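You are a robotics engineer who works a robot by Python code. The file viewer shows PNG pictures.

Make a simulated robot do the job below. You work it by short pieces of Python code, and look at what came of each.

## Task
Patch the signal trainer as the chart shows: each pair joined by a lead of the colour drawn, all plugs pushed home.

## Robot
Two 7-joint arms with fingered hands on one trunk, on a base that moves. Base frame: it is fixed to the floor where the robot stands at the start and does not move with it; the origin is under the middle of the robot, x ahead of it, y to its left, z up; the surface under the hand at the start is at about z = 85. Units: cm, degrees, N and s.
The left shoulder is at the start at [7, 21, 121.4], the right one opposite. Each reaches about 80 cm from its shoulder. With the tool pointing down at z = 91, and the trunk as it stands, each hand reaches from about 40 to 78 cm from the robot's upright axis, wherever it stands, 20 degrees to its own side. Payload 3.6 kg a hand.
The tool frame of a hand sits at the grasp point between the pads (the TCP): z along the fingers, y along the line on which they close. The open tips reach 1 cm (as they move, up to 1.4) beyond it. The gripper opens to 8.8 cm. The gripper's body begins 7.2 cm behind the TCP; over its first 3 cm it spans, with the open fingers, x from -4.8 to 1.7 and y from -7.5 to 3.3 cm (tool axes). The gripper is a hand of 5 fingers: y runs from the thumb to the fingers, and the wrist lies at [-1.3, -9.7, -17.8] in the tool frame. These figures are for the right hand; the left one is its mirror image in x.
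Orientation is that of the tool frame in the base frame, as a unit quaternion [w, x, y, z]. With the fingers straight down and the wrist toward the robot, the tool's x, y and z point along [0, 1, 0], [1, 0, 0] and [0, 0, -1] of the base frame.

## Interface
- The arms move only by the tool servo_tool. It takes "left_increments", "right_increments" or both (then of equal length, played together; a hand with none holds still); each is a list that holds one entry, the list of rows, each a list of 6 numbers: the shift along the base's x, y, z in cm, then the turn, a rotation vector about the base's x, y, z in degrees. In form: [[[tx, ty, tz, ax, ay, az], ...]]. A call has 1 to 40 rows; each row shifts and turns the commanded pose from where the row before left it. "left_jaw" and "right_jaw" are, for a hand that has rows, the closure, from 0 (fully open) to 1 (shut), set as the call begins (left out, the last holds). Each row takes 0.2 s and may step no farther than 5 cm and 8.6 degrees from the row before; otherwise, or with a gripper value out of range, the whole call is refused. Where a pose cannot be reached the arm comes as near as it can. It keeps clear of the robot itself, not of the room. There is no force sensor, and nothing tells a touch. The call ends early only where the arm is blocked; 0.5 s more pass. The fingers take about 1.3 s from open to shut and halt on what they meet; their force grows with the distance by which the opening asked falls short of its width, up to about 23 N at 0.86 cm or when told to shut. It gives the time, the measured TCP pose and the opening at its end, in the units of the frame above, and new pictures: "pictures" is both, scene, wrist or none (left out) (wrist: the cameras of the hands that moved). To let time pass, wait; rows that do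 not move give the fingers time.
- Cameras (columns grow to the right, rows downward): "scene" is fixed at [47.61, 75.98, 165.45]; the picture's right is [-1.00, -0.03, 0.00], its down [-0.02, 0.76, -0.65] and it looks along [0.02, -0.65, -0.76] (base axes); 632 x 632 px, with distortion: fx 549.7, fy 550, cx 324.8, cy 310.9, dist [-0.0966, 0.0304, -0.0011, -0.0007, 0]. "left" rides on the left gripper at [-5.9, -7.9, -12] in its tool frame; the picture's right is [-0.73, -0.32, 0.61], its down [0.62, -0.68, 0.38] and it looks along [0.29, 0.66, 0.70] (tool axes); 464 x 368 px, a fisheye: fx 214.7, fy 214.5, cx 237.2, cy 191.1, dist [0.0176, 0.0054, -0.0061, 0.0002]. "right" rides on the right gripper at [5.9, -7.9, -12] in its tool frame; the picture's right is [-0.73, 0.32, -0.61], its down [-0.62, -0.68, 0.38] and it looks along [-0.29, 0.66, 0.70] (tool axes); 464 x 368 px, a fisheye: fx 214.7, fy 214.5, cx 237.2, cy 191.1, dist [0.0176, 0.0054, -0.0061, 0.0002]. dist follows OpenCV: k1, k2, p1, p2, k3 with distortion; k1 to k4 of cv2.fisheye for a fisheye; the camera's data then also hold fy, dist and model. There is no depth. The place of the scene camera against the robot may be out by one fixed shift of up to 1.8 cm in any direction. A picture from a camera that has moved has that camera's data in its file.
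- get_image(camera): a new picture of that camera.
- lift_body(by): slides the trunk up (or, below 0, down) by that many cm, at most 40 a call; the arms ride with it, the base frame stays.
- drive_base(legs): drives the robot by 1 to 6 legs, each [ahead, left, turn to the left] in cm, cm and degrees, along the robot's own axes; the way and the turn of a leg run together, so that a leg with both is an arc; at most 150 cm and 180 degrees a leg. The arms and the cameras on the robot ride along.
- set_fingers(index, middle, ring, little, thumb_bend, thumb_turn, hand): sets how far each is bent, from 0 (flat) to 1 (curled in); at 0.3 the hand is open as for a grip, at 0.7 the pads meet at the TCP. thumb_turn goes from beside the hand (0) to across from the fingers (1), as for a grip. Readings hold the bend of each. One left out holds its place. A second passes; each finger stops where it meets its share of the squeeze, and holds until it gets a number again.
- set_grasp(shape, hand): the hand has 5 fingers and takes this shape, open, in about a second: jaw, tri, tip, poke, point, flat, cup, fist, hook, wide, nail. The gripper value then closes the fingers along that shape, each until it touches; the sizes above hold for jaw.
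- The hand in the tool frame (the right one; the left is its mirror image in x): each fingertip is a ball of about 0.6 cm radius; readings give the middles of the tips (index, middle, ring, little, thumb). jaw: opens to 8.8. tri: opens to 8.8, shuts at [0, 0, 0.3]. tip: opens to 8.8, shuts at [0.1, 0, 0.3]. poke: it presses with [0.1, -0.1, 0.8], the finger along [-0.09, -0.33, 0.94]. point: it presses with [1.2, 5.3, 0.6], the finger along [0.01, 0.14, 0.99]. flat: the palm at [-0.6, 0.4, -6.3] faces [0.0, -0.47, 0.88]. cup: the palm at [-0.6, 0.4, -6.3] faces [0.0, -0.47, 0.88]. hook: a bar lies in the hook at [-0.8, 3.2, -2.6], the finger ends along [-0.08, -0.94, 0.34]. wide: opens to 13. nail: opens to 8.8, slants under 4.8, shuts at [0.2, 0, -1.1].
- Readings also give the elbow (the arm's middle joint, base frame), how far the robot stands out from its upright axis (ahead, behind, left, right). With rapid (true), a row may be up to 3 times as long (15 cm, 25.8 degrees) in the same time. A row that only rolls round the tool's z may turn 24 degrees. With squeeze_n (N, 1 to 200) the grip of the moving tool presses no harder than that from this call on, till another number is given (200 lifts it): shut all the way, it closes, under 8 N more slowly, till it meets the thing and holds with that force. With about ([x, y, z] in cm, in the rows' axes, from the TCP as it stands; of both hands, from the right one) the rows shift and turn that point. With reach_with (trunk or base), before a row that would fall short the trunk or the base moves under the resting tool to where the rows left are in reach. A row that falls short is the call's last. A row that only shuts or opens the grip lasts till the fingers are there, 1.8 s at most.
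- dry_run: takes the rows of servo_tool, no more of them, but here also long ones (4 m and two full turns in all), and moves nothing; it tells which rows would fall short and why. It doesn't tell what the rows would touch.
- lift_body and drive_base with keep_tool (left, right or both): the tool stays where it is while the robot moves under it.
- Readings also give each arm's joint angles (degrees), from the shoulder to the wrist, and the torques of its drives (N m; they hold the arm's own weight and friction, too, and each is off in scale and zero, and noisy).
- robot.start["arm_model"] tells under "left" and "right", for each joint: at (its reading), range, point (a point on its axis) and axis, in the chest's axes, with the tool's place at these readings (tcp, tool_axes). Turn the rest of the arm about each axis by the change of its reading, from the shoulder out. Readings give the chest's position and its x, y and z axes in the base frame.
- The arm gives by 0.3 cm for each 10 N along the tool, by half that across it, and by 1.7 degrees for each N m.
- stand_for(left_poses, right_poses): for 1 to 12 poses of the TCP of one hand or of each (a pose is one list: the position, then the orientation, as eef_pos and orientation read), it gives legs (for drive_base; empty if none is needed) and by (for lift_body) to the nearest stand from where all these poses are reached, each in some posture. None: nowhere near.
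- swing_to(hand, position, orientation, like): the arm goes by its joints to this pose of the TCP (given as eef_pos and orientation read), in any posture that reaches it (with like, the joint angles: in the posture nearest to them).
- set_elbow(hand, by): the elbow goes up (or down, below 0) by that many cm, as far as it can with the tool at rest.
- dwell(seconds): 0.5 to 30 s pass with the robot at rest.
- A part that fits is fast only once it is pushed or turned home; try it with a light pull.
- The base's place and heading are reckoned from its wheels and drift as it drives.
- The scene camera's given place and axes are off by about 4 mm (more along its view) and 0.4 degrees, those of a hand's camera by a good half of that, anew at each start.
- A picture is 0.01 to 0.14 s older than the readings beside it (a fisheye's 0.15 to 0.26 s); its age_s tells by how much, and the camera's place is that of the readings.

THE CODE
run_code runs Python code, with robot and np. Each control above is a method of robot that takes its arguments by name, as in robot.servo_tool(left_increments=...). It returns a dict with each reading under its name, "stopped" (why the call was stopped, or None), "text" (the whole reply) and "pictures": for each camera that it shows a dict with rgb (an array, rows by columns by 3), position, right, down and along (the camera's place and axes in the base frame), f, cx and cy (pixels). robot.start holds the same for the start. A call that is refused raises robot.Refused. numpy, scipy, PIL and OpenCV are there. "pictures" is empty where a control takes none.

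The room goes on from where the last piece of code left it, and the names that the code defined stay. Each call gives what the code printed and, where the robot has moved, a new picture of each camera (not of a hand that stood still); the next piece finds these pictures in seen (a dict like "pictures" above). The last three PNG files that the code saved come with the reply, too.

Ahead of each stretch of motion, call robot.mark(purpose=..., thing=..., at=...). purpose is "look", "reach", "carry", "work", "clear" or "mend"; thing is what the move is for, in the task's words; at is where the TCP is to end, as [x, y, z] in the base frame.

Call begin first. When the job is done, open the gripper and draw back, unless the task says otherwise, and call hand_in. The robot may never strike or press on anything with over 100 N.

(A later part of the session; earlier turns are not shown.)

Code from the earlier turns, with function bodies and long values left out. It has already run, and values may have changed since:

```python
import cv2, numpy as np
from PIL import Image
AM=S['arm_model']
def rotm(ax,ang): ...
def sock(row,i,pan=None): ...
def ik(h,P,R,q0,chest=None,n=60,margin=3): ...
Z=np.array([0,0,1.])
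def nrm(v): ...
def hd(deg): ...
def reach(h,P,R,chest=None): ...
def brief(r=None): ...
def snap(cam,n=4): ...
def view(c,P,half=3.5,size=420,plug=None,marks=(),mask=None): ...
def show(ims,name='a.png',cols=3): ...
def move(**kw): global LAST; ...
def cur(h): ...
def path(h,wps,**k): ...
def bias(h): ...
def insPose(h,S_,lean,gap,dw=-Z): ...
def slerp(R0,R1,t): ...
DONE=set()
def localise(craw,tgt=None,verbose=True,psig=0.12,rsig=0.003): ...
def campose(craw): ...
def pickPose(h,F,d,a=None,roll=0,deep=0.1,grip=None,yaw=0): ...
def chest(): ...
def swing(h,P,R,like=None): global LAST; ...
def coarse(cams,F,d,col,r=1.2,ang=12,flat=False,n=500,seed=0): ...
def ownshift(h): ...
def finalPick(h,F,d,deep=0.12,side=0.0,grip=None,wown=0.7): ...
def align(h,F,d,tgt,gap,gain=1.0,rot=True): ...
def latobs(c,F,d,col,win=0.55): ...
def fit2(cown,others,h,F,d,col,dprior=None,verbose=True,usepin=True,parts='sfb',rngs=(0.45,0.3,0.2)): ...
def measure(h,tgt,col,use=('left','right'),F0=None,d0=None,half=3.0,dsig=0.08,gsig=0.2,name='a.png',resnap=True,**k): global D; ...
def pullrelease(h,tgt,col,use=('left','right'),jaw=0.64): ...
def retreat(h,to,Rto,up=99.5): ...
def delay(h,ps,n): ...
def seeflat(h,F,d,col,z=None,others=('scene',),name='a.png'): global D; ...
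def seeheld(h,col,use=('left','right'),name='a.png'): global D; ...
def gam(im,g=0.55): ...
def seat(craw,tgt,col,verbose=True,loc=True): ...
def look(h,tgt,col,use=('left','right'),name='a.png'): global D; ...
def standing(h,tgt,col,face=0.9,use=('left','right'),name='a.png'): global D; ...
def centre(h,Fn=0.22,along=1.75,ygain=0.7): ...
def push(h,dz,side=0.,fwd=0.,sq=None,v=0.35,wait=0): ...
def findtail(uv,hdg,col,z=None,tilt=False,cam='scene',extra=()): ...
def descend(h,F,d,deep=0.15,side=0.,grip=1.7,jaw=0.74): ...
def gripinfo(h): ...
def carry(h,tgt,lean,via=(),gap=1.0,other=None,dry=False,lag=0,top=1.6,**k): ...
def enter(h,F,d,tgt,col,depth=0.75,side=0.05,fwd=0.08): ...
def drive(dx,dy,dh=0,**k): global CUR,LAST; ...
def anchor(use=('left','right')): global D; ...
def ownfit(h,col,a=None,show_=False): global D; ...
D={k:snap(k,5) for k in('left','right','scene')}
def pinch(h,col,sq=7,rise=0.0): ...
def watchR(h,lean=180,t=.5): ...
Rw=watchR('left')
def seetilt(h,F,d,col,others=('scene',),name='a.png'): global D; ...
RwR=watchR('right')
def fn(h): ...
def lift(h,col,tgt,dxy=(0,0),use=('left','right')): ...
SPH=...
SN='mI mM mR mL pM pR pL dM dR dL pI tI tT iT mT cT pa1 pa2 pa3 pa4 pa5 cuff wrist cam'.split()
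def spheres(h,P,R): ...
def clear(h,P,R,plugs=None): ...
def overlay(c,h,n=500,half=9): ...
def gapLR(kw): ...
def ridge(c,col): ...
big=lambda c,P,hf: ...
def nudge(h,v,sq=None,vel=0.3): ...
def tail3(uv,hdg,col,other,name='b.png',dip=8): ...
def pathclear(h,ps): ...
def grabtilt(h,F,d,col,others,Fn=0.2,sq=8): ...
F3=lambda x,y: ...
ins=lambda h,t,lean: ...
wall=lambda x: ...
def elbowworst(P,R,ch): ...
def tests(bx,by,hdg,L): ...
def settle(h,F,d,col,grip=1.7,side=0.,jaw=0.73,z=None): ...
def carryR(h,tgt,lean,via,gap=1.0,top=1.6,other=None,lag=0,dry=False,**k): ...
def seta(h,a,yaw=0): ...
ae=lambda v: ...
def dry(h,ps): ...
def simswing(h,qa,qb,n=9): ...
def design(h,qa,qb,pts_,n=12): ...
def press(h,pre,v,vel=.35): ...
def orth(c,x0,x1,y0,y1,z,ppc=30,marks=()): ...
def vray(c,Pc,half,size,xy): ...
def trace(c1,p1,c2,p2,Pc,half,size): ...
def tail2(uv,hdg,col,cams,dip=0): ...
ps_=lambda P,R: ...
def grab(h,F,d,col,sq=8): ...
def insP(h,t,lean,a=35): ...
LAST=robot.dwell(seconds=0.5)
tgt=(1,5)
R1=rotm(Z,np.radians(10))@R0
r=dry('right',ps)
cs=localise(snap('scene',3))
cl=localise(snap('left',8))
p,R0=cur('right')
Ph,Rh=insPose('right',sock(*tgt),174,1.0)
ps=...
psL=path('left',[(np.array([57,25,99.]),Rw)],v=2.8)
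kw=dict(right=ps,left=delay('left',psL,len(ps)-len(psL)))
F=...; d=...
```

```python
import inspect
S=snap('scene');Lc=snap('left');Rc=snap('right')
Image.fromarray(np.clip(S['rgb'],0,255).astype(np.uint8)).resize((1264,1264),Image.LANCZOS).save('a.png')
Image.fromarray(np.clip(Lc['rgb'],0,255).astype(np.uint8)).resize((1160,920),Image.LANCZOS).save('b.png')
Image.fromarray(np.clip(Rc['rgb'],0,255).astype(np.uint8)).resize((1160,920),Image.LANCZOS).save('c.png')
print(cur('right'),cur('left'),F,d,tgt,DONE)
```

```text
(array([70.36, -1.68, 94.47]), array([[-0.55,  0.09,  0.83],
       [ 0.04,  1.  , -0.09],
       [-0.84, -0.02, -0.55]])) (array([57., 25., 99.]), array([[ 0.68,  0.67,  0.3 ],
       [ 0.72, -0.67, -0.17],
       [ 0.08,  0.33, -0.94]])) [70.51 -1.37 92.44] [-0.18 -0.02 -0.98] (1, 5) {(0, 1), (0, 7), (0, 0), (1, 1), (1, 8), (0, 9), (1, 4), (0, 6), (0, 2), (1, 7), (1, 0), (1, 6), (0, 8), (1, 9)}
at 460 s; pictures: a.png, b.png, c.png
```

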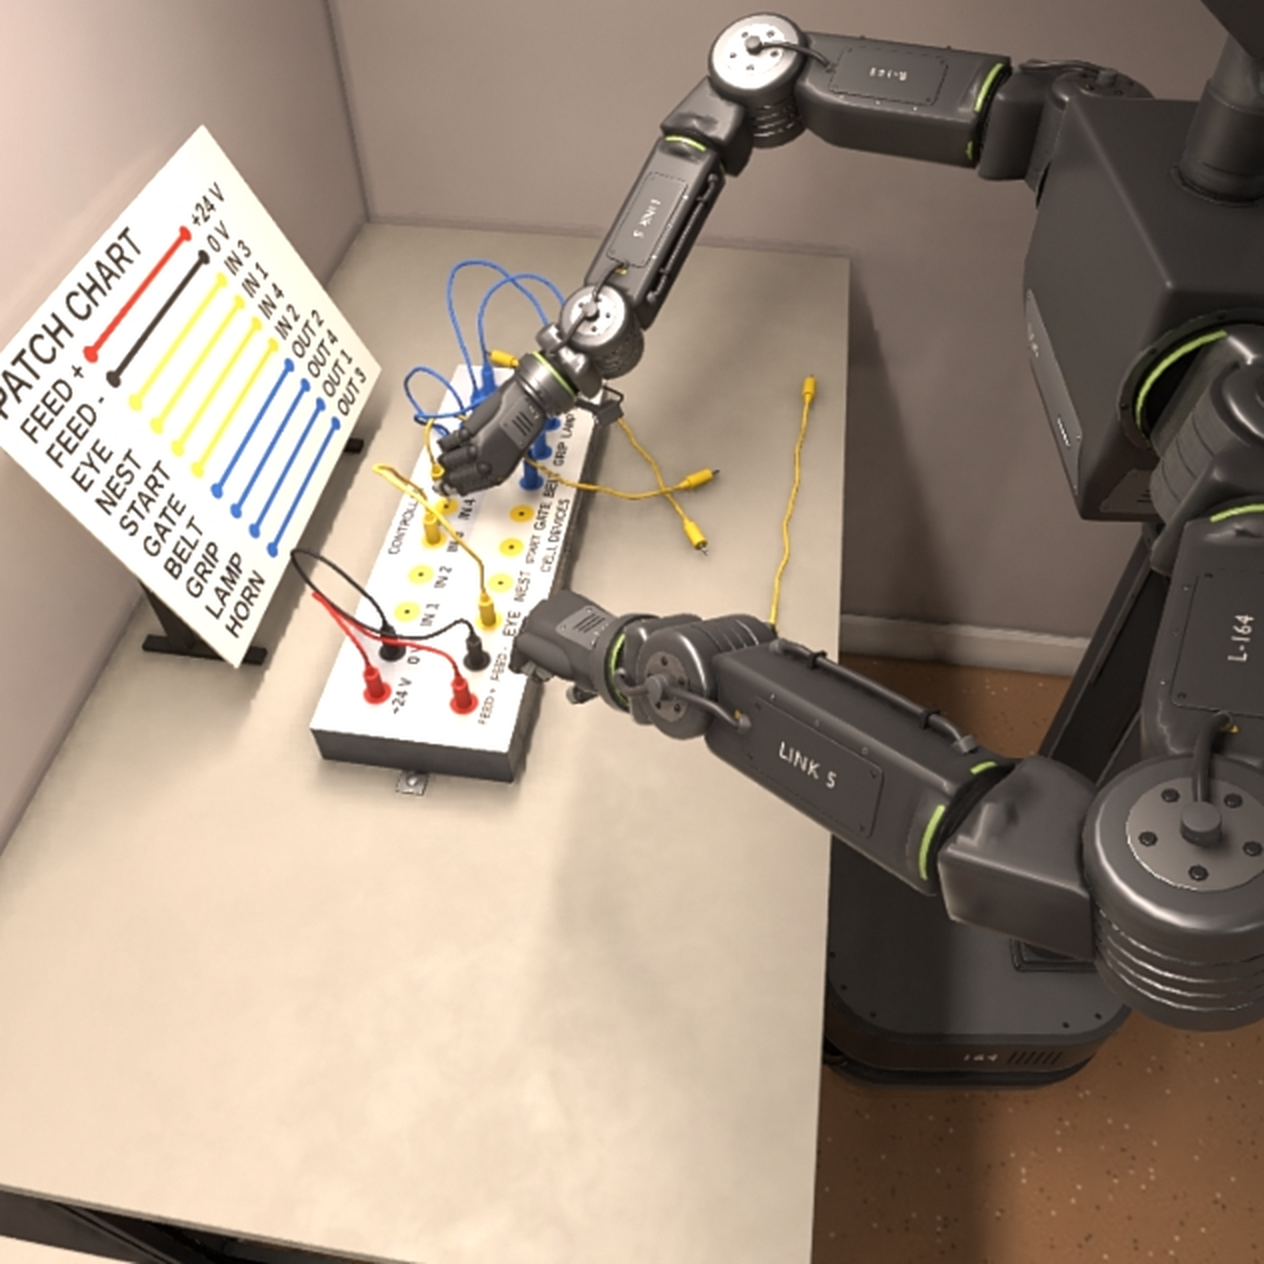

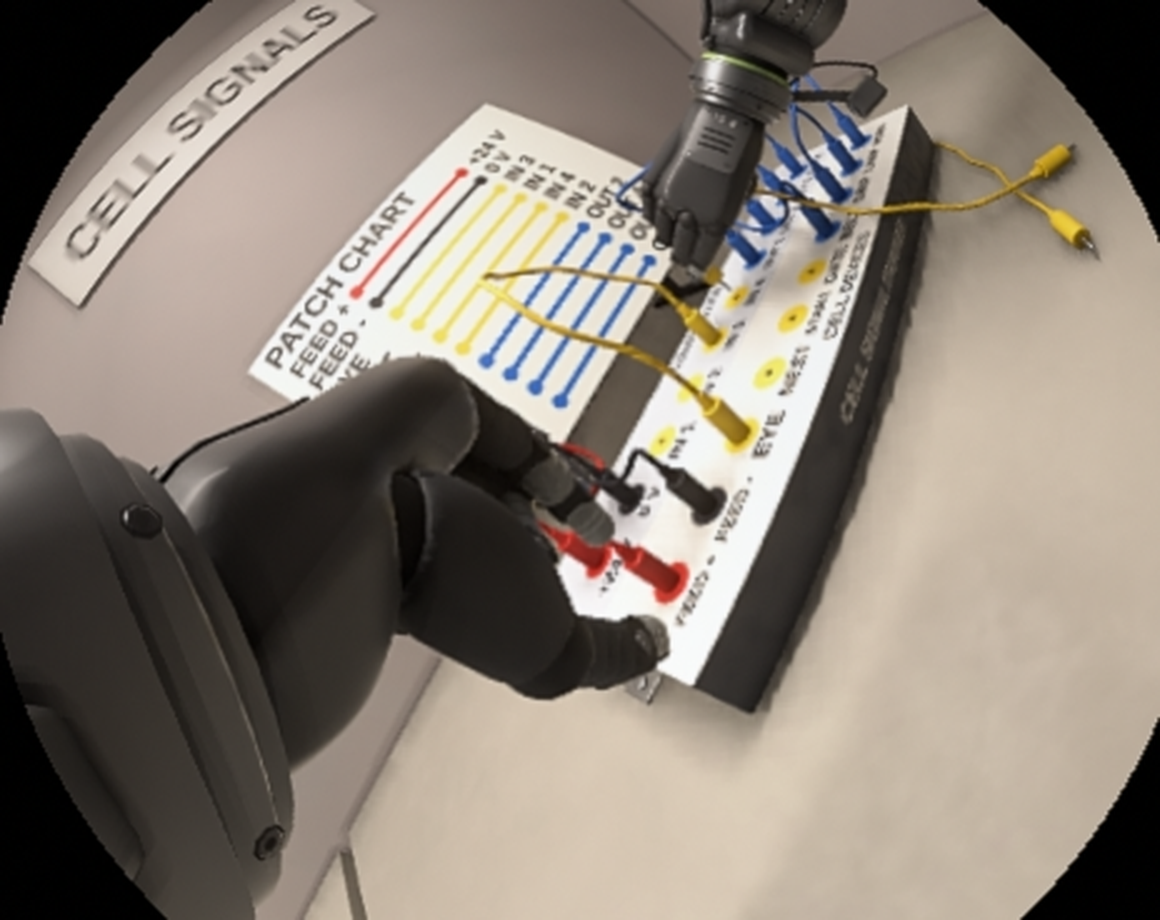

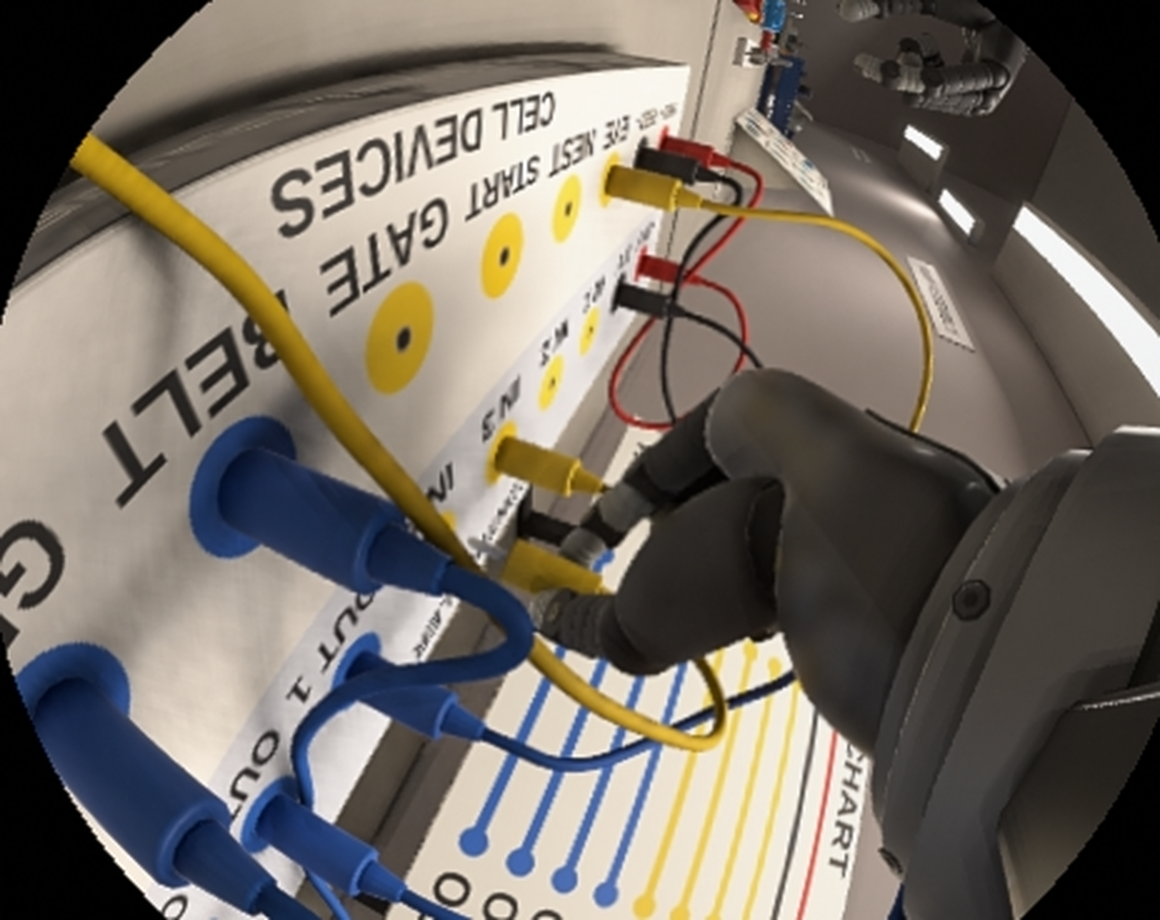

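```python
F,d=measure('right',tgt,'yellow')
for g in(0,.3,.5,.7,1):
    for gap in(.3,-1.4):
        P,R=align('right',F,d,tgt,gap,g); cam=P+R@np.array([5.9,-7.9,-12])
        print(g,gap,P,clear('right',P+bias('right'),R),'cam',cam)
print(SN,SPH)
```

```text
own n 22 med 0.10 sd [0.02 0.01 0.02] [0.8  1.35]
    right p0.3:+0.08 p0.5:+0.04 p0.6:-0.25 p0.8:-0.31 p1.1:-0.26 p1.2:-0.25
    left b-0.9:-0.03 b-0.7:+0.02 b-0.5:+0.04 b-0.3:+0.03 b-0.1:+0.00 p0.4:-0.03 p0.6:-0.03 p0.7:-0.01 p0.9:-0.00 p1.0:+0.01 p1.2:+0.03
  cam-tool [ 1.59 -0.08  1.2 ] [0.925, -0.024, 0.378] | TIP-SOCKET [-0.5   0.45  0.99] face 2.36 tilt [-11.02  -1.17]
  grip: tips [[0.14, 0.84, 0.34], [0.12, -1.15, 0.23]] along 1.69 F.n 0.51 a 22.2 yaw -1.4 opening 0.94
0 0.3 [70.85 -2.13 93.79] panel 2.90 tI | table 8.24 pI tips 7.87 7.93 | plug 0.78 iT-(1, 6) cam [56.9  -8.73 95.55]
0 -1.4 [70.85 -2.13 92.09] panel 1.20 tI | table 6.54 pI tips 6.17 6.23 | plug 0.48 iT-(1, 6) cam [56.9  -8.73 93.85]
0.3 0.3 [70.66 -2.15 93.79] panel 2.92 cam | table 7.78 cam tips 7.91 7.93 | plug 0.84 iT-(1, 6) cam [56.63 -8.76 94.7 ]
0.3 -1.4 [70.66 -2.15 92.09] panel 1.24 tI | table 6.08 cam tips 6.21 6.23 | plug 0.53 cT-(0, 6) cam [56.63 -8.76 93.  ]
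0.5 0.3 [70.53 -2.16 93.79] panel 2.41 cam | table 7.21 cam tips 7.93 7.92 | plug 0.89 iT-(1, 6) cam [56.48 -8.77 94.13]
0.5 -1.4 [70.53 -2.16 92.09] panel 0.82 cam | table 5.51 cam tips 6.23 6.22 | plug 0.21 cT-(0, 6) cam [56.48 -8.77 92.43]
0.7 0.3 [70.4  -2.18 93.78] panel 1.90 cam | table 6.63 cam tips 7.94 7.91 | plug 0.95 iT-(1, 6) cam [56.35 -8.79 93.56]
0.7 -1.4 [70.4  -2.18 92.08] panel 0.39 cam | table 4.93 cam tips 6.24 6.21 | plug -0.09 cT-(0, 6) cam [56.35 -8.79 91.86]
1 0.3 [70.21 -2.2  93.76] panel 1.17 cam | table 5.76 cam tips 7.96 7.88 | plug 0.91 cT-(0, 6) cam [56.19 -8.8  92.68]
1 -1.4 [70.21 -2.2  92.06] panel -0.09 cam | table 4.06 cam tips 6.26 6.18 | plug -0.49 cT-(0, 6) cam [56.19 -8.8  90.98]
['mI', 'mM', 'mR', 'mL', 'pM', 'pR', 'pL', 'dM', 'dR', 'dL', 'pI', 'tI', 'tT', 'iT', 'mT', 'cT', 'pa1', 'pa2', 'pa3', 'pa4', 'pa5', 'cuff', 'wrist', 'cam'] [[  0.6    2.4   -5.1    1.1 ]
 [ -0.9    2.4   -5.1    1.1 ]
 [ -2.3    2.3   -5.3    1.1 ]
 [ -3.7    2.    -5.8    1.1 ]
 [ -0.9    1.1   -2.     0.9 ]
 [ -2.3    1.    -2.4    0.85]
 [ -3.5    0.9   -3.2    0.8 ]
 [ -0.8   -0.7   -2.5    0.7 ]
 [ -2.2   -0.8   -3.1    0.7 ]
 [ -3.3   -0.7   -3.8    0.65]
 [  0.6    3.1   -1.8    0.85]
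 [  0.     1.9    0.3    0.6 ]
 [  0.    -1.9    0.3    0.6 ]
 [  0.    -3.2   -1.8    0.9 ]
 [  0.    -3.9   -4.5    1.2 ]
 [  0.    -3.    -8.     1.8 ]
 [ -3.2    0.    -7.5    1.6 ]
 [  0.     0.    -7.5    1.7 ]
 [ -3.2   -3.    -9.     1.6 ]
 [ -3.2   -6.   -10.5    1.6 ]
 [  0.    -6.   -10.5    1.7 ]
 [ -1.3   -7.   -13.5    3.6 ]
 [ -1.3   -9.7  -17.8    4.5 ]
 [  5.9   -7.9  -12.     1.8 ]]
at 460 s; pictures: a.png
```

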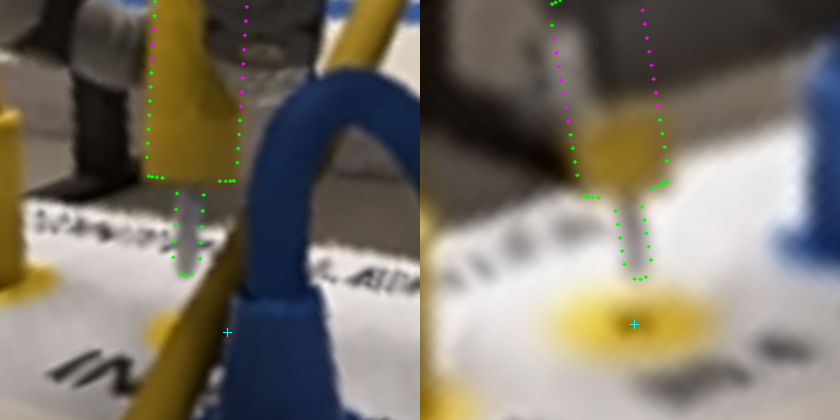

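```python
P,R=align('right',F,d,tgt,0.3,.45)
# also yaw 4 deg so that the thumb's base keeps off the BELT plug
S_=sock(*tgt); Y=rotm(Z,np.radians(-4)); P=S_+Y@(P-S_); R=Y@R
print(P,clear('right',P+bias('right')-[.3,0,1.7],R))
ps=path('right',[(P,R)],v=.4,w=3); print(dry('right',ps))
robot.mark(purpose="carry",thing="yellow plug to IN 4",at=P.tolist())
move(right=ps)
F,d=measure('right',tgt,'yellow',dsig=.03,gsig=.06)
```

```text
[70.54 -2.15 93.79] panel 1.25 tI | table 5.65 cam tips 6.22 6.22 | plug 0.55 cT-(0, 6)
OK
right n 4 at [70.68 -1.97 93.61] err [ 0.14  0.17 -0.18] [0.08 0.16 0.13] open 0.94 elbow [38.76, -30.91, 117.23] stopped None
  own n 17 med 0.13 sd [0.02 0.01 0.02] [0.71 1.18]
    right p0.2:-0.01 p0.3:-0.26 p0.5:-0.20 p0.6:-0.05 p0.8:-0.03 p0.9:+0.12 p1.1:+0.20 p1.2:+0.23
    left b-0.7:+0.00 b-0.5:+0.00 b-0.3:-0.00 b-0.1:-0.01 p0.4:-0.01 p0.6:-0.01 p0.7:-0.01 p0.9:-0.00 p1.0:+0.01 p1.2:+0.03
  cam-tool [ 1.77 -0.05  1.05] [0.923, -0.02, 0.385] | TIP-SOCKET [-0.2   0.05  0.2 ] face 1.59 tilt [-5.65 -0.09]
  grip: tips [[0.14, 0.84, 0.34], [0.12, -1.15, 0.23]] along 1.81 F.n 0.29 a 22.6 yaw -1.2 opening 0.94
at 461 s; pictures: scene, right, a.png
```

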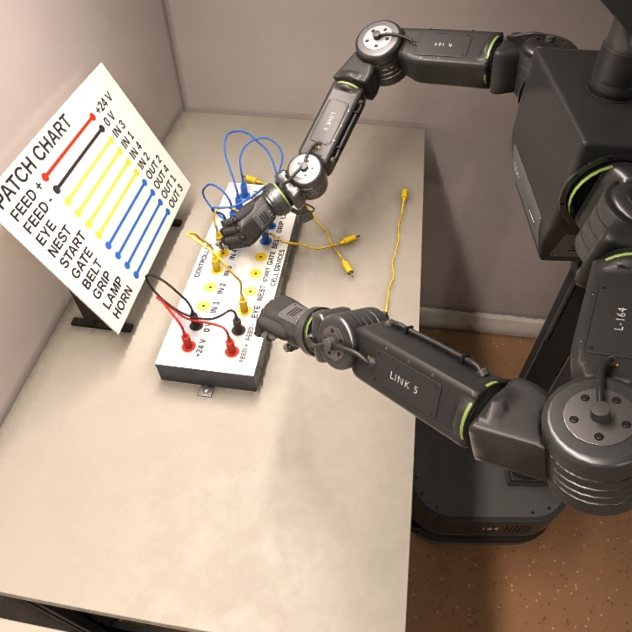

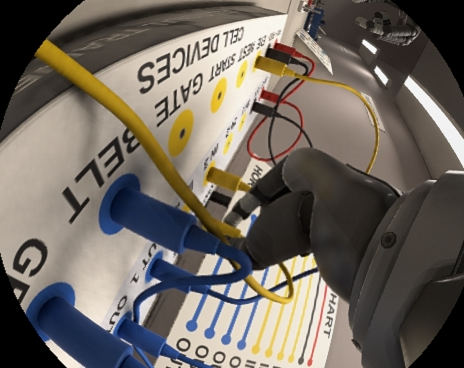

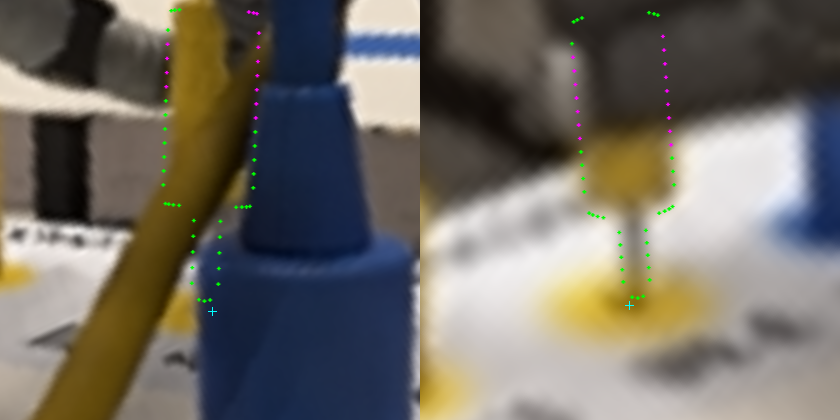

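```python
h='right'
HCold=(np.array([1.59,-.08,1.2]),nrm([.925,-.024,.378]))
p,R=campose(D[h]); F1=p+R@HCold[0]; d1=R@HCold[1]; print('old grip: tip-socket',F1+1.4*d1-S_,np.degrees(d1[:2]))
cams=[localise(D[n],tgt,verbose=False) for n in('right','left')]
show([view(c,S_+[0,0,1.5],3,600,plug=(F1,d1),marks=[S_]) for c in cams]+[view(c,S_+[0,0,1.5],3,600) for c in cams],'a.png',2)
print([c['position'] for c in cams])
```

```text
old grip: tip-socket [ 0.   -0.02  0.28] [-6.1  -0.23]
[array([55.89, -7.44, 94.31]), array([ 44.4 ,  28.31, 107.05])]
at 461 s; pictures: a.png
```

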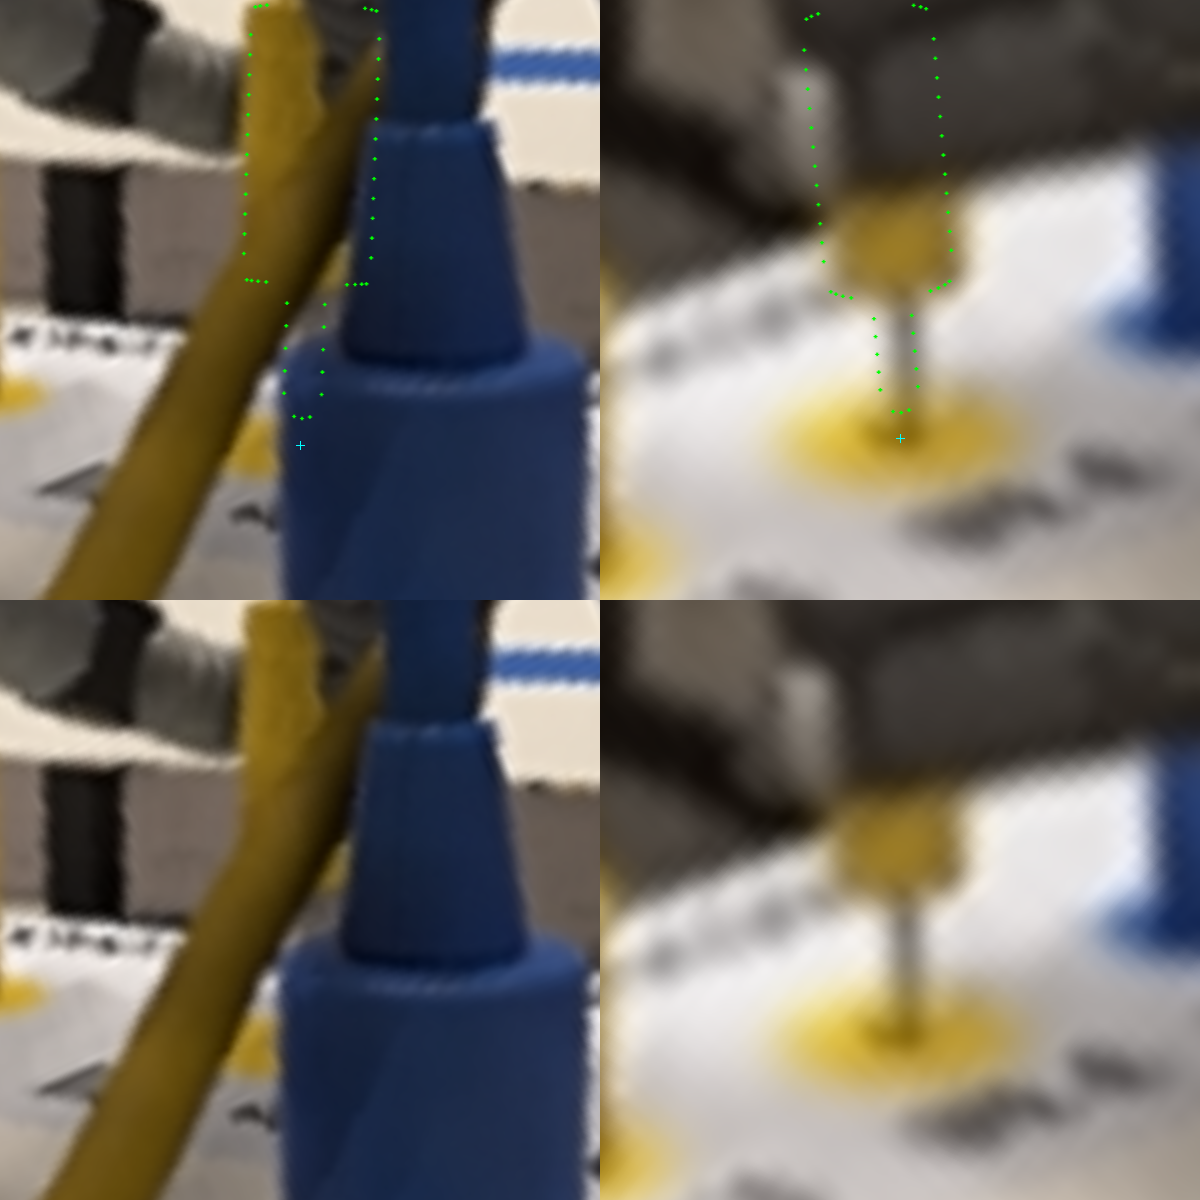

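```python
p,R=cur(h)
robot.mark(purpose="work",thing="push yellow plug home in IN 4",at=(p-[0,0,1.7]).tolist())
print(LAST['right_joint torques'][:4])
q=p+[.17,-.02,0]
move(right=path(h,[(q-[0,0,.12],R),(q-[0,0,.5],R),(q-[.12,.03,.9],R)],v=.35))
look(h,tgt,'yellow')
cams=[localise(D[n],tgt,verbose=False) for n in('right','left')]
show([view(c,S_+[0,0,1.5],3,600,marks=[S_]) for c in cams],'b.png')
```

```text
[10.57, 0.98, 4.7, 0.81]
right n 5 at [70.71 -2.11 92.97] err [0.12 0.09 0.08] [0.14 0.16 0.03] open 1.03 elbow [38.84, -31.03, 116.53] stopped None
  gap by top rim [(-0.5, 0.58, 37), (0.5, -0.04, 2)] view hdg 21
  gap by top rim [(-0.5, -0.12, 0), (0.5, 0.08, 0)] view hdg -49
  tips [[0.14, 0.84, 0.34], [0.12, -1.15, 0.23]] torques [9.85, 0.96, 4.17, 0.41] tips-socket [[0.18, 0.7, 2.69], [-0.23, -1.25, 2.76]] tool [-0.19 -0.09  2.97]
at 462 s; pictures: scene, right, a.png, b.png
```

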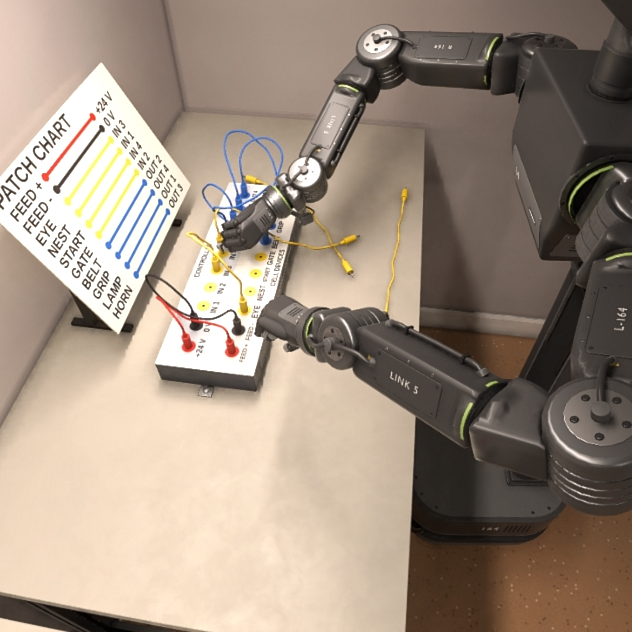

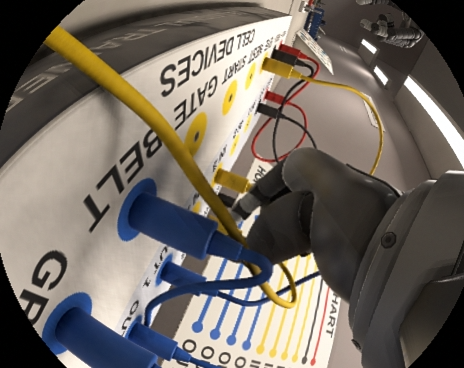

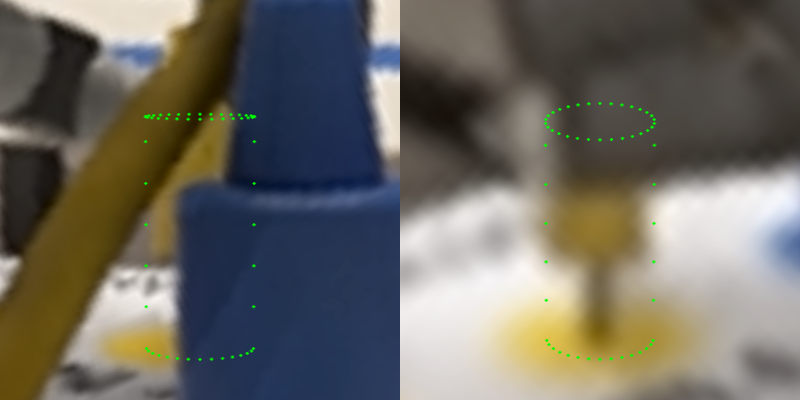

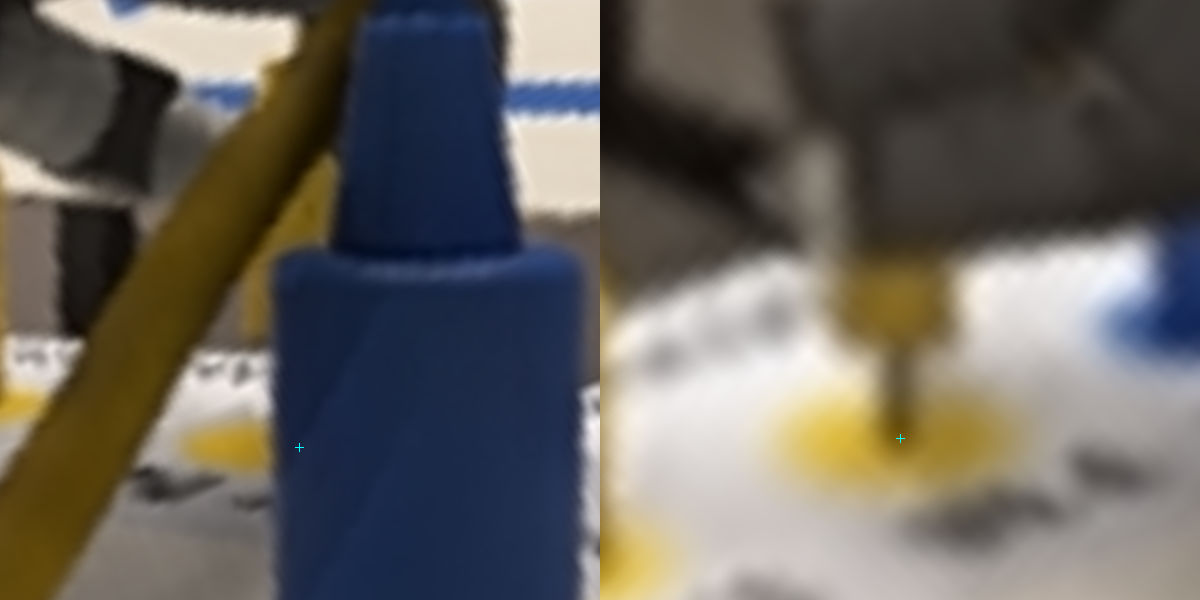

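```python
p,R=cur(h); v=np.array([-.2,-.12,-1.7]); print(clear(h,p+v+bias(h)+[0,0,.4],R))
press(h,(-.18,.12,0),v)
look(h,tgt,'yellow')
cams=[localise(D[n],tgt,verbose=False) for n in('right','left')]
show([view(c,S_+[0,0,1.5],3,600,marks=[S_]) for c in cams],'b.png')
```

```text
panel 0.86 tI | table 5.26 cam tips 5.83 5.83 | plug -0.05 cT-(0, 6)
right n 8 at [70.49 -1.76 91.84] err [0.1  0.55 0.65] [ 0.4  -0.38  0.21] open 0.84 elbow [39.17, -30.55, 115.48] stopped None
  gap by top rim [(-0.5, -0.04, 41), (0.5, 0.62, 1)] view hdg 21
  gap by top rim [(-0.5, 1.02, 3), (0.5, 1.42, 0)] view hdg -49
  tips [[0.01, 0.76, 0.28], [-0.05, -1.0, 0.19]] torques [4.02, 2.59, -0.44, 0.28] tips-socket [[-0.04, 0.8, 1.56], [-0.37, -0.93, 1.64]] tool [-0.4   0.09  1.7 ]
at 464 s; pictures: scene, right, a.png, b.png
```

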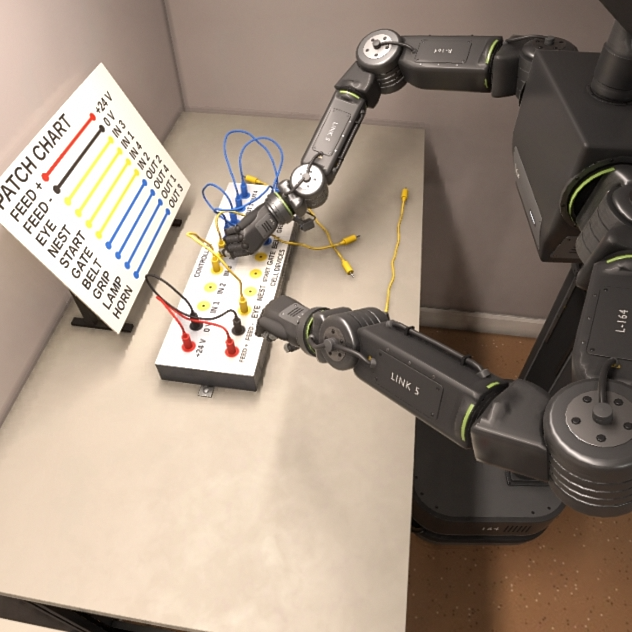

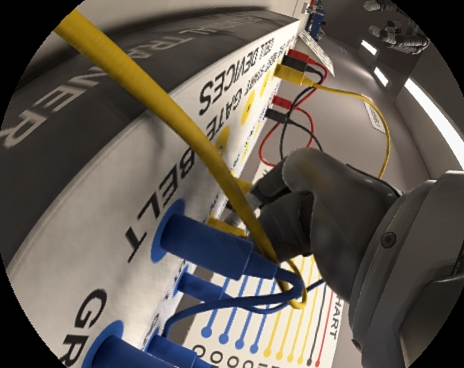

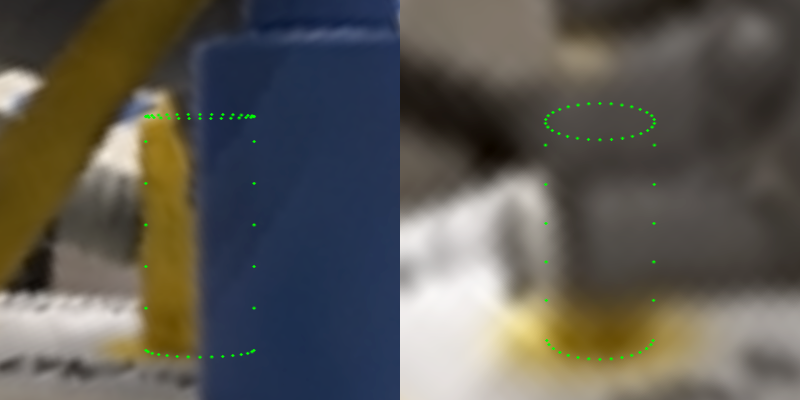

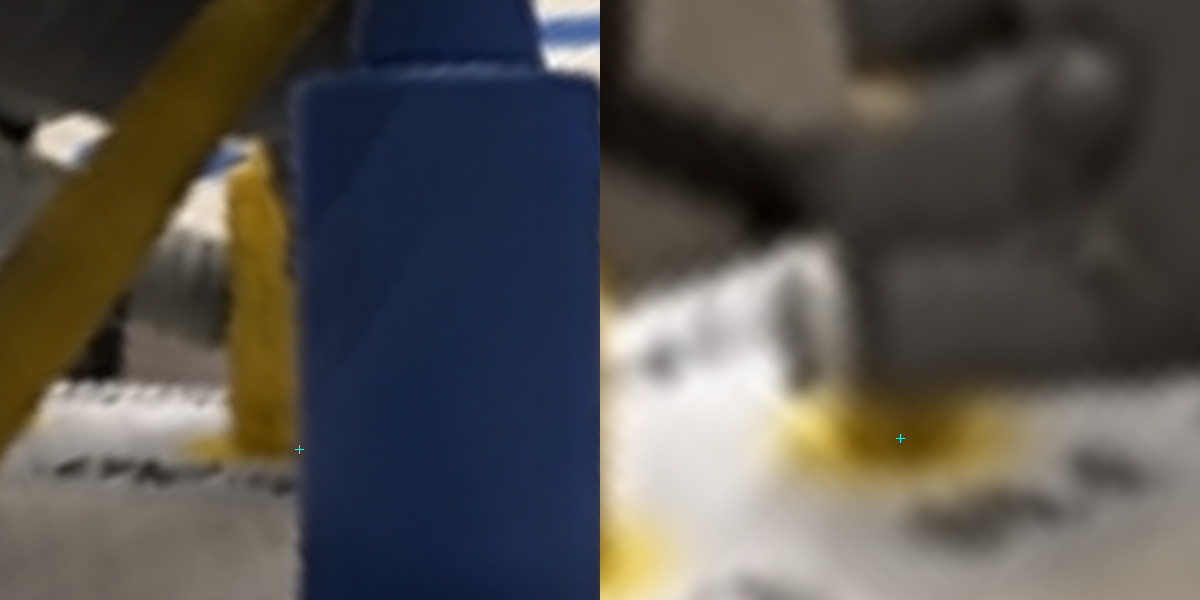

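```python
pullrelease('right',tgt,'yellow',jaw=.68)
cams=[localise(D[n],tgt,verbose=False) for n in('right','left')]
show([view(c,S_+[0,0,1.5],3,600,marks=[S_]) for c in cams],'b.png')
```

```text
right n 4 at [70.55 -1.66 92.21] err [0.11 0.27 0.07] [0.14 0.16 0.03] open 1.04 elbow [39.12, -30.41, 116.24] stopped None
 pull torques [10.69, -1.27, 5.88, 1.19]
right n 1 at [70.5  -1.65 92.03] err [ 0.06  0.28 -0.11] [0.13 0.06 0.03] open 2.86 elbow [39.12, -30.41, 116.24] stopped None
  gap by top rim [(-0.5, 0.92, 13), (0.5, -0.2, 0)] view hdg 20
  gap by top rim [(-0.5, 1.28, 0), (0.5, 1.42, 0)] view hdg -49
  tips [[0.01, 1.95, 0.3], [0.16, -2.09, 0.35]] torques [10.25, 0.71, 4.56, 0.56] tips-socket [[0.18, 2.03, 1.97], [-0.5, -1.95, 1.81]] tool [-0.39  0.15  2.12]
at 467 s; pictures: scene, right, a.png, b.png
```

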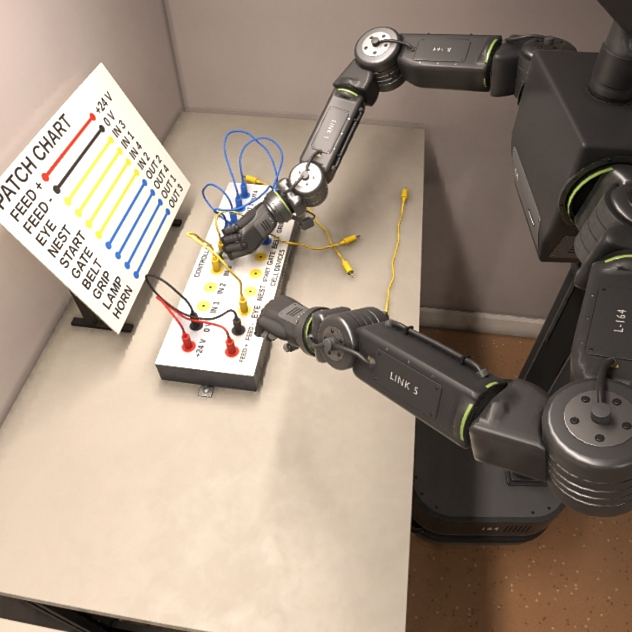

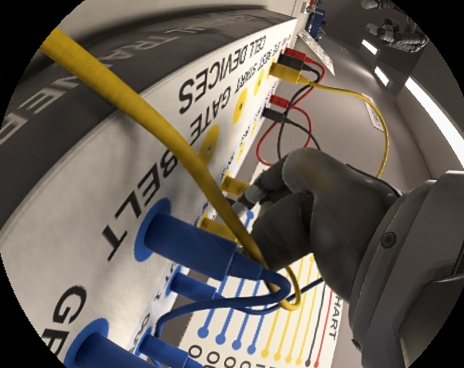

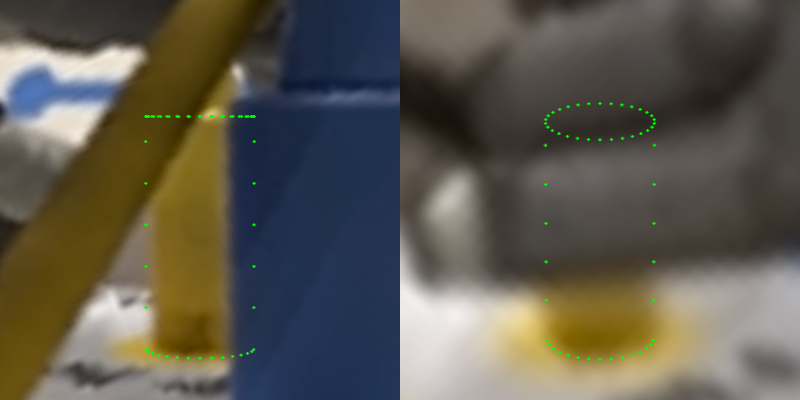

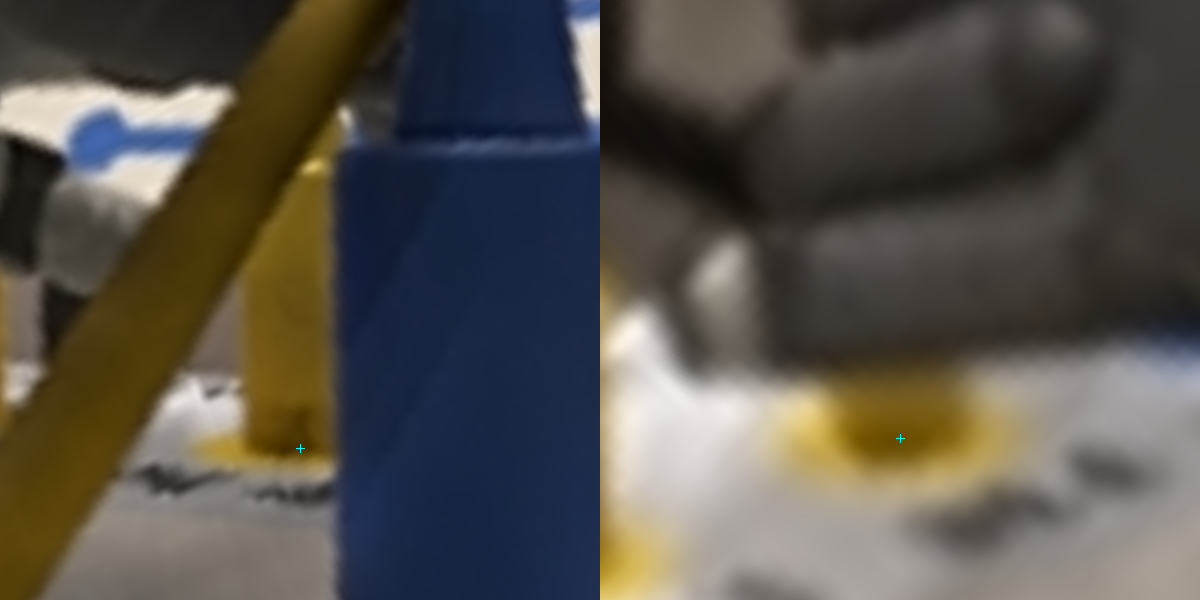

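```python
DONE.add((1,5))
Ft_,dt_=tail3((350,238),-150,'yellow','left',dip=0)
print(Ft_,dt_,np.degrees(np.arctan2(dt_[1],dt_[0])))
Fc,dc=tail3((347,266),120,'yellow','left',dip=0,name='c.png')
print(Fc,dc,np.degrees(np.arctan2(dc[1],dc[0])))
print(RwR,Rw); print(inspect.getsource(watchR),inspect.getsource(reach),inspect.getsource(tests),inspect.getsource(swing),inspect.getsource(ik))
print(LAST['left_joint angles'],LAST['right_joint angles'])
```

```text
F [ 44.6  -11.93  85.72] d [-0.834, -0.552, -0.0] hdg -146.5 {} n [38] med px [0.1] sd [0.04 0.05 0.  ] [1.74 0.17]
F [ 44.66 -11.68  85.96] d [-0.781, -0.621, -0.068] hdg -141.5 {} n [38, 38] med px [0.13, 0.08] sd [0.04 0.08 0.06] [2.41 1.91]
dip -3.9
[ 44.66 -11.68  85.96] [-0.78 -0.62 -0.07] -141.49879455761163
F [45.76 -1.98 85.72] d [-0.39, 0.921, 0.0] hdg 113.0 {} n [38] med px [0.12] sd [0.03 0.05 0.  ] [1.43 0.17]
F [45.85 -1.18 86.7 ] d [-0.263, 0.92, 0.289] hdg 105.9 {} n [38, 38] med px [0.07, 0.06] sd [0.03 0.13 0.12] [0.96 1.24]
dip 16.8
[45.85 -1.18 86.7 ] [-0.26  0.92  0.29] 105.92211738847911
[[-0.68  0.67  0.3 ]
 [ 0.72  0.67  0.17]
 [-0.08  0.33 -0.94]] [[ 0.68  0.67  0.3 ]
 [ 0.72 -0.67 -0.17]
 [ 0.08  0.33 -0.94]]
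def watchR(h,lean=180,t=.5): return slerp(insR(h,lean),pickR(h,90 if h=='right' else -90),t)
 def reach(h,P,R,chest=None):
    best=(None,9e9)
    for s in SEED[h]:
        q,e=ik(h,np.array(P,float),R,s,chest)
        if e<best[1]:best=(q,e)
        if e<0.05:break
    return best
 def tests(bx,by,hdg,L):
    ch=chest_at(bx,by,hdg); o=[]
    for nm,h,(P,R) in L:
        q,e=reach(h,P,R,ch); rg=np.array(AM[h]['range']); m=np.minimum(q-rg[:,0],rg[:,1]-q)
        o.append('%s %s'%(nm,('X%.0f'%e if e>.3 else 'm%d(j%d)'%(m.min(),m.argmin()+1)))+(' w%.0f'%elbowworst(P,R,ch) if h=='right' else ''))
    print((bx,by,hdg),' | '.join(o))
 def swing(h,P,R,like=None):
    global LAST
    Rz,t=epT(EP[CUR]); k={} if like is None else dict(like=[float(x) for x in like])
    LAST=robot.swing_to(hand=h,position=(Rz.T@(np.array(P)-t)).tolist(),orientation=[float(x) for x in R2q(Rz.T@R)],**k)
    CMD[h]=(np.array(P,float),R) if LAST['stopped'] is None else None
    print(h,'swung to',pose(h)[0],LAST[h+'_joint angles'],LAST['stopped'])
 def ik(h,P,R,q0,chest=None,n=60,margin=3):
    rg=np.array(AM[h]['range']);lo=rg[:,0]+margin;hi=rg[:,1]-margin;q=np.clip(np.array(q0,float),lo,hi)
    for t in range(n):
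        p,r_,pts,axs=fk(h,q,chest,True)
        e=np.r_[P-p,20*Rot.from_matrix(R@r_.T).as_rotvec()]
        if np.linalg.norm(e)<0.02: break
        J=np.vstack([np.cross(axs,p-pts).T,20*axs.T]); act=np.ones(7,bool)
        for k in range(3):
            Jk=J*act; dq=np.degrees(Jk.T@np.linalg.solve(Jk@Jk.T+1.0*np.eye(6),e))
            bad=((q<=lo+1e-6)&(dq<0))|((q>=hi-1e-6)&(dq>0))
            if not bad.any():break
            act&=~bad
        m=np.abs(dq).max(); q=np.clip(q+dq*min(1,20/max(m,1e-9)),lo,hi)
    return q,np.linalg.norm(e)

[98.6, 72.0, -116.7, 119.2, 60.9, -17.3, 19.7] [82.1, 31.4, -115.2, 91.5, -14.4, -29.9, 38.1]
at 467 s; pictures: b.png, c.png
```

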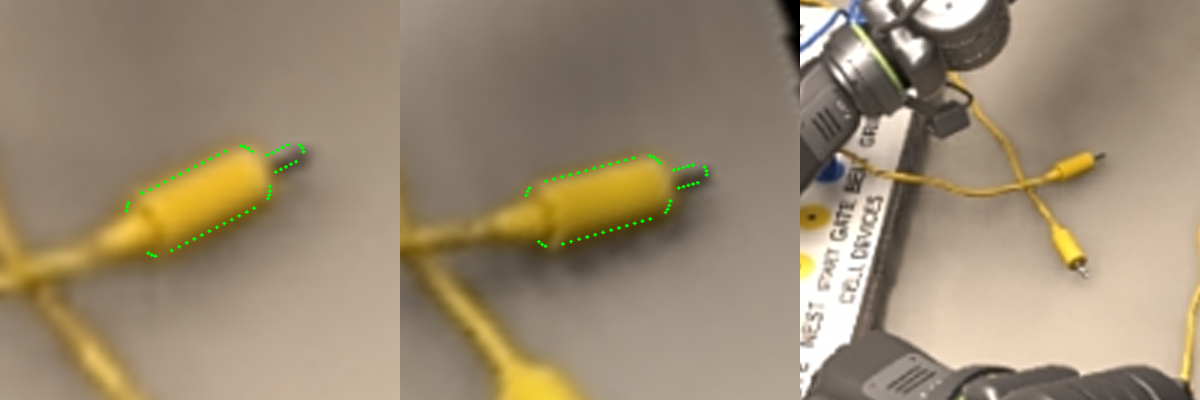

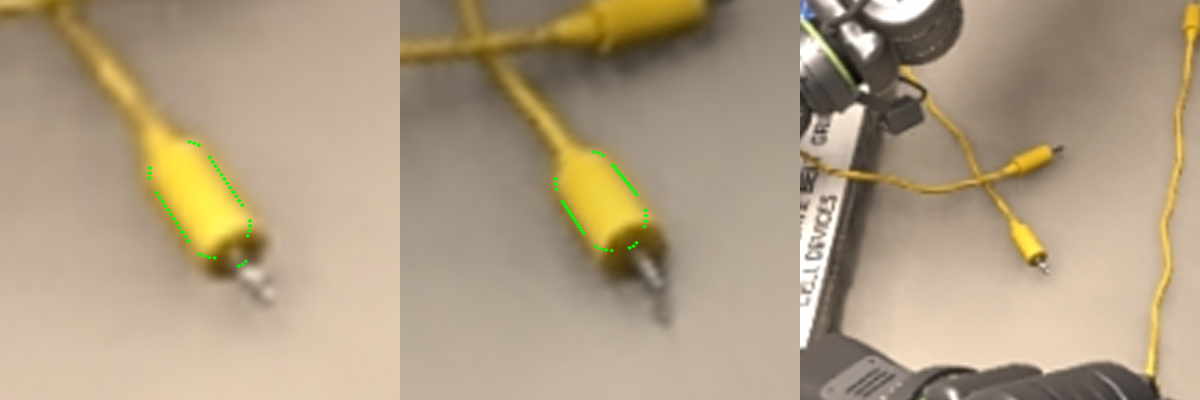

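```python
Fb=np.array([44.6,-11.9,85.72]); db=hd(-146)
ch=chest()
for a,roll,yaw in[(35,0,0),(35,0,8),(35,0,15),(38,0,0),(35,10,0),(35,-10,0)]:
    P,R=pickPose('left',Fb,db,a=a,roll=roll,yaw=yaw); q,e=reach('left',P,R,ch)
    print(a,roll,yaw,P,'wrist',P+R@[1.3,-9.7,-17.8],'cam',P+R@[-5.9,-7.9,-12],q.round(0),round(e,2),clear('left',P,R))
print(ch)
for lean in(170,175,180):
    P,R=insPose('left',sock(0,4),lean,1.0); q,e=reach('left',P,R,ch); print(lean,P,q.round(0),e,clear('left',P-[0,0,2.4],R))
print(np.array(AM['left']['range']))
```

```text
35 0 0 [ 46.24 -10.87  85.83] wrist [50.16  3.48 99.67] cam [43.52 -3.17 99.05] [ 44.  11. -69.  84.  73. -52.  10.] 0.0 panel 3.89 mL | table 0.53 pR tips -0.11 -0.11 | plug 8.00 mL-(0, 7)
35 0 8 [ 46.08 -10.65  85.83] wrist [47.97  4.1  99.67] cam [42.32 -3.41 99.05] [ 40.  12. -66.  90.  61. -51.  22.] 0.0 panel 4.49 mL | table 0.53 pR tips -0.11 -0.11 | plug 8.66 mL-(0, 7)
35 0 15 [ 45.91 -10.48  85.83] wrist [45.99  4.39 99.67] cam [41.3  -3.75 99.05] [ 35.  12. -63.  94.  51. -52.  31.] 0.0 panel 5.14 mL | table 0.53 pR tips -0.11 -0.11 | plug 9.41 mL-(0, 7)
38 0 0 [ 46.25 -10.86  85.82] wrist [50.76  3.88 99.05] cam [44.1  -2.78 98.91] [ 45.  11. -69.  82.  78. -51.   8.] 0.0 panel 3.78 mL | table 0.29 pL tips -0.11 -0.11 | plug 7.96 mL-(0, 7)
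35 10 0 [ 46.23 -10.85  85.84] wrist [48.89  5.37 97.78] cam [42.29 -1.35 97.48] [ 43.  15. -71.  87.  78. -40.   2.] 0.0 panel 4.22 mL | table 0.70 pR tips 0.23 -0.43 | plug 8.29 mL-(0, 7)
35 -10 0 [ 46.25 -10.88  85.82] wrist [ 51.6    1.35 101.13] cam [ 44.88  -5.19 100.21] [ 47.   6. -68.  79.  72. -62.  15.] 0.0 panel 3.60 mL | table 0.33 pR tips -0.45 0.21 | plug 7.79 mL-(0, 7)
(array([  6.27,   4.79, 121.35]), array([[ 1.,  0.,  0.],
       [-0.,  1.,  0.],
       [-0., -0.,  1.]]))
170 [63.39  3.66 93.97] [ 67.  35. -90. 100.  30. -22. -16.] 0.0001799408782284953 panel 0.52 tT | table 6.38 iT tips 5.87 5.49 | plug 4.55 mT-(0, 2)
175 [63.38  3.64 93.97] [ 61.  34. -83. 102.  24. -29. -13.] 0.00382282321678646 panel 0.52 tT | table 6.38 iT tips 5.87 5.49 | plug 4.82 pI-(0, 6)
180 [63.38  3.61 93.97] [ 57.  32. -79. 103.  18. -36. -10.] 0.0012204788448776586 panel 0.52 tT | table 6.38 iT tips 5.87 5.49 | plug 4.61 pI-(0, 6)
[[ -66.  170.]
 [ -23.  147.]
 [-147.  147.]
 [   2.  144.]
 [-164.  164.]
 [ -81.   81.]
 [-172.  172.]]
at 467 s; pictures: none, as the robot has not moved
```

```python
p,R=cur('right')
PW=np.array([52,-23,100.])
pr=path('right',[(p+[-2.6,.5,2],R),(p+[-8,1.2,5],R),(np.array([54.5,-4,100.]),slerp(R,RwR,.3)),(np.array([52,-14,101.]),slerp(R,RwR,.7)),(PW,RwR)])
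P,Rp=pickPose('left',Fb,db,a=35)
pl_,Rl=cur('left')
pl=path('left',[(np.array([50,10,98.]),slerp(Rl,Rp,.5)),(P+[0,1.5,6],Rp),(P+[0,0,1.4],Rp)])
print(len(pr),len(pl))
for dl in(4,6,8):
    kw=dict(right=pr,left=delay('left',pl,dl)); print(dl,gapLR(kw))
kw=dict(right=pr,left=delay('left',pl,6)); move(dry=True,**kw)
print('elbow worst',elbowworst(PW,RwR,ch)); pathclear('right',pr[:9]); pathclear('left',pl[::2])
```

```text
13 14
4 11.1
6 11.1
8 11.1
dry: 20 rows; every row is in reach
Traceback (most recent call last):
  File "code261", line 11, in <module>
    print('elbow worst',elbowworst(PW,RwR,ch)); pathclear('right',pr[:9]); pathclear('left',pl[::2])
                        ~~~~~~~~~~^^^^^^^^^^^
  File "code186", line 4, in elbowworst
    a_=(UA**2-FA**2+L_**2)/2/L_; r=np.sqrt(max(UA**2-a_**2,0)); n=nrm([.105,1,0]); E=Sh+a_*u-r*nrm(n-u*(u@n))
                                           ~~~^^^^^^^^^^^^^^^
ValueError: The truth value of an array with more than one element is ambiguous. Use a.any() or a.all()
at 467 s; pictures: scene
```

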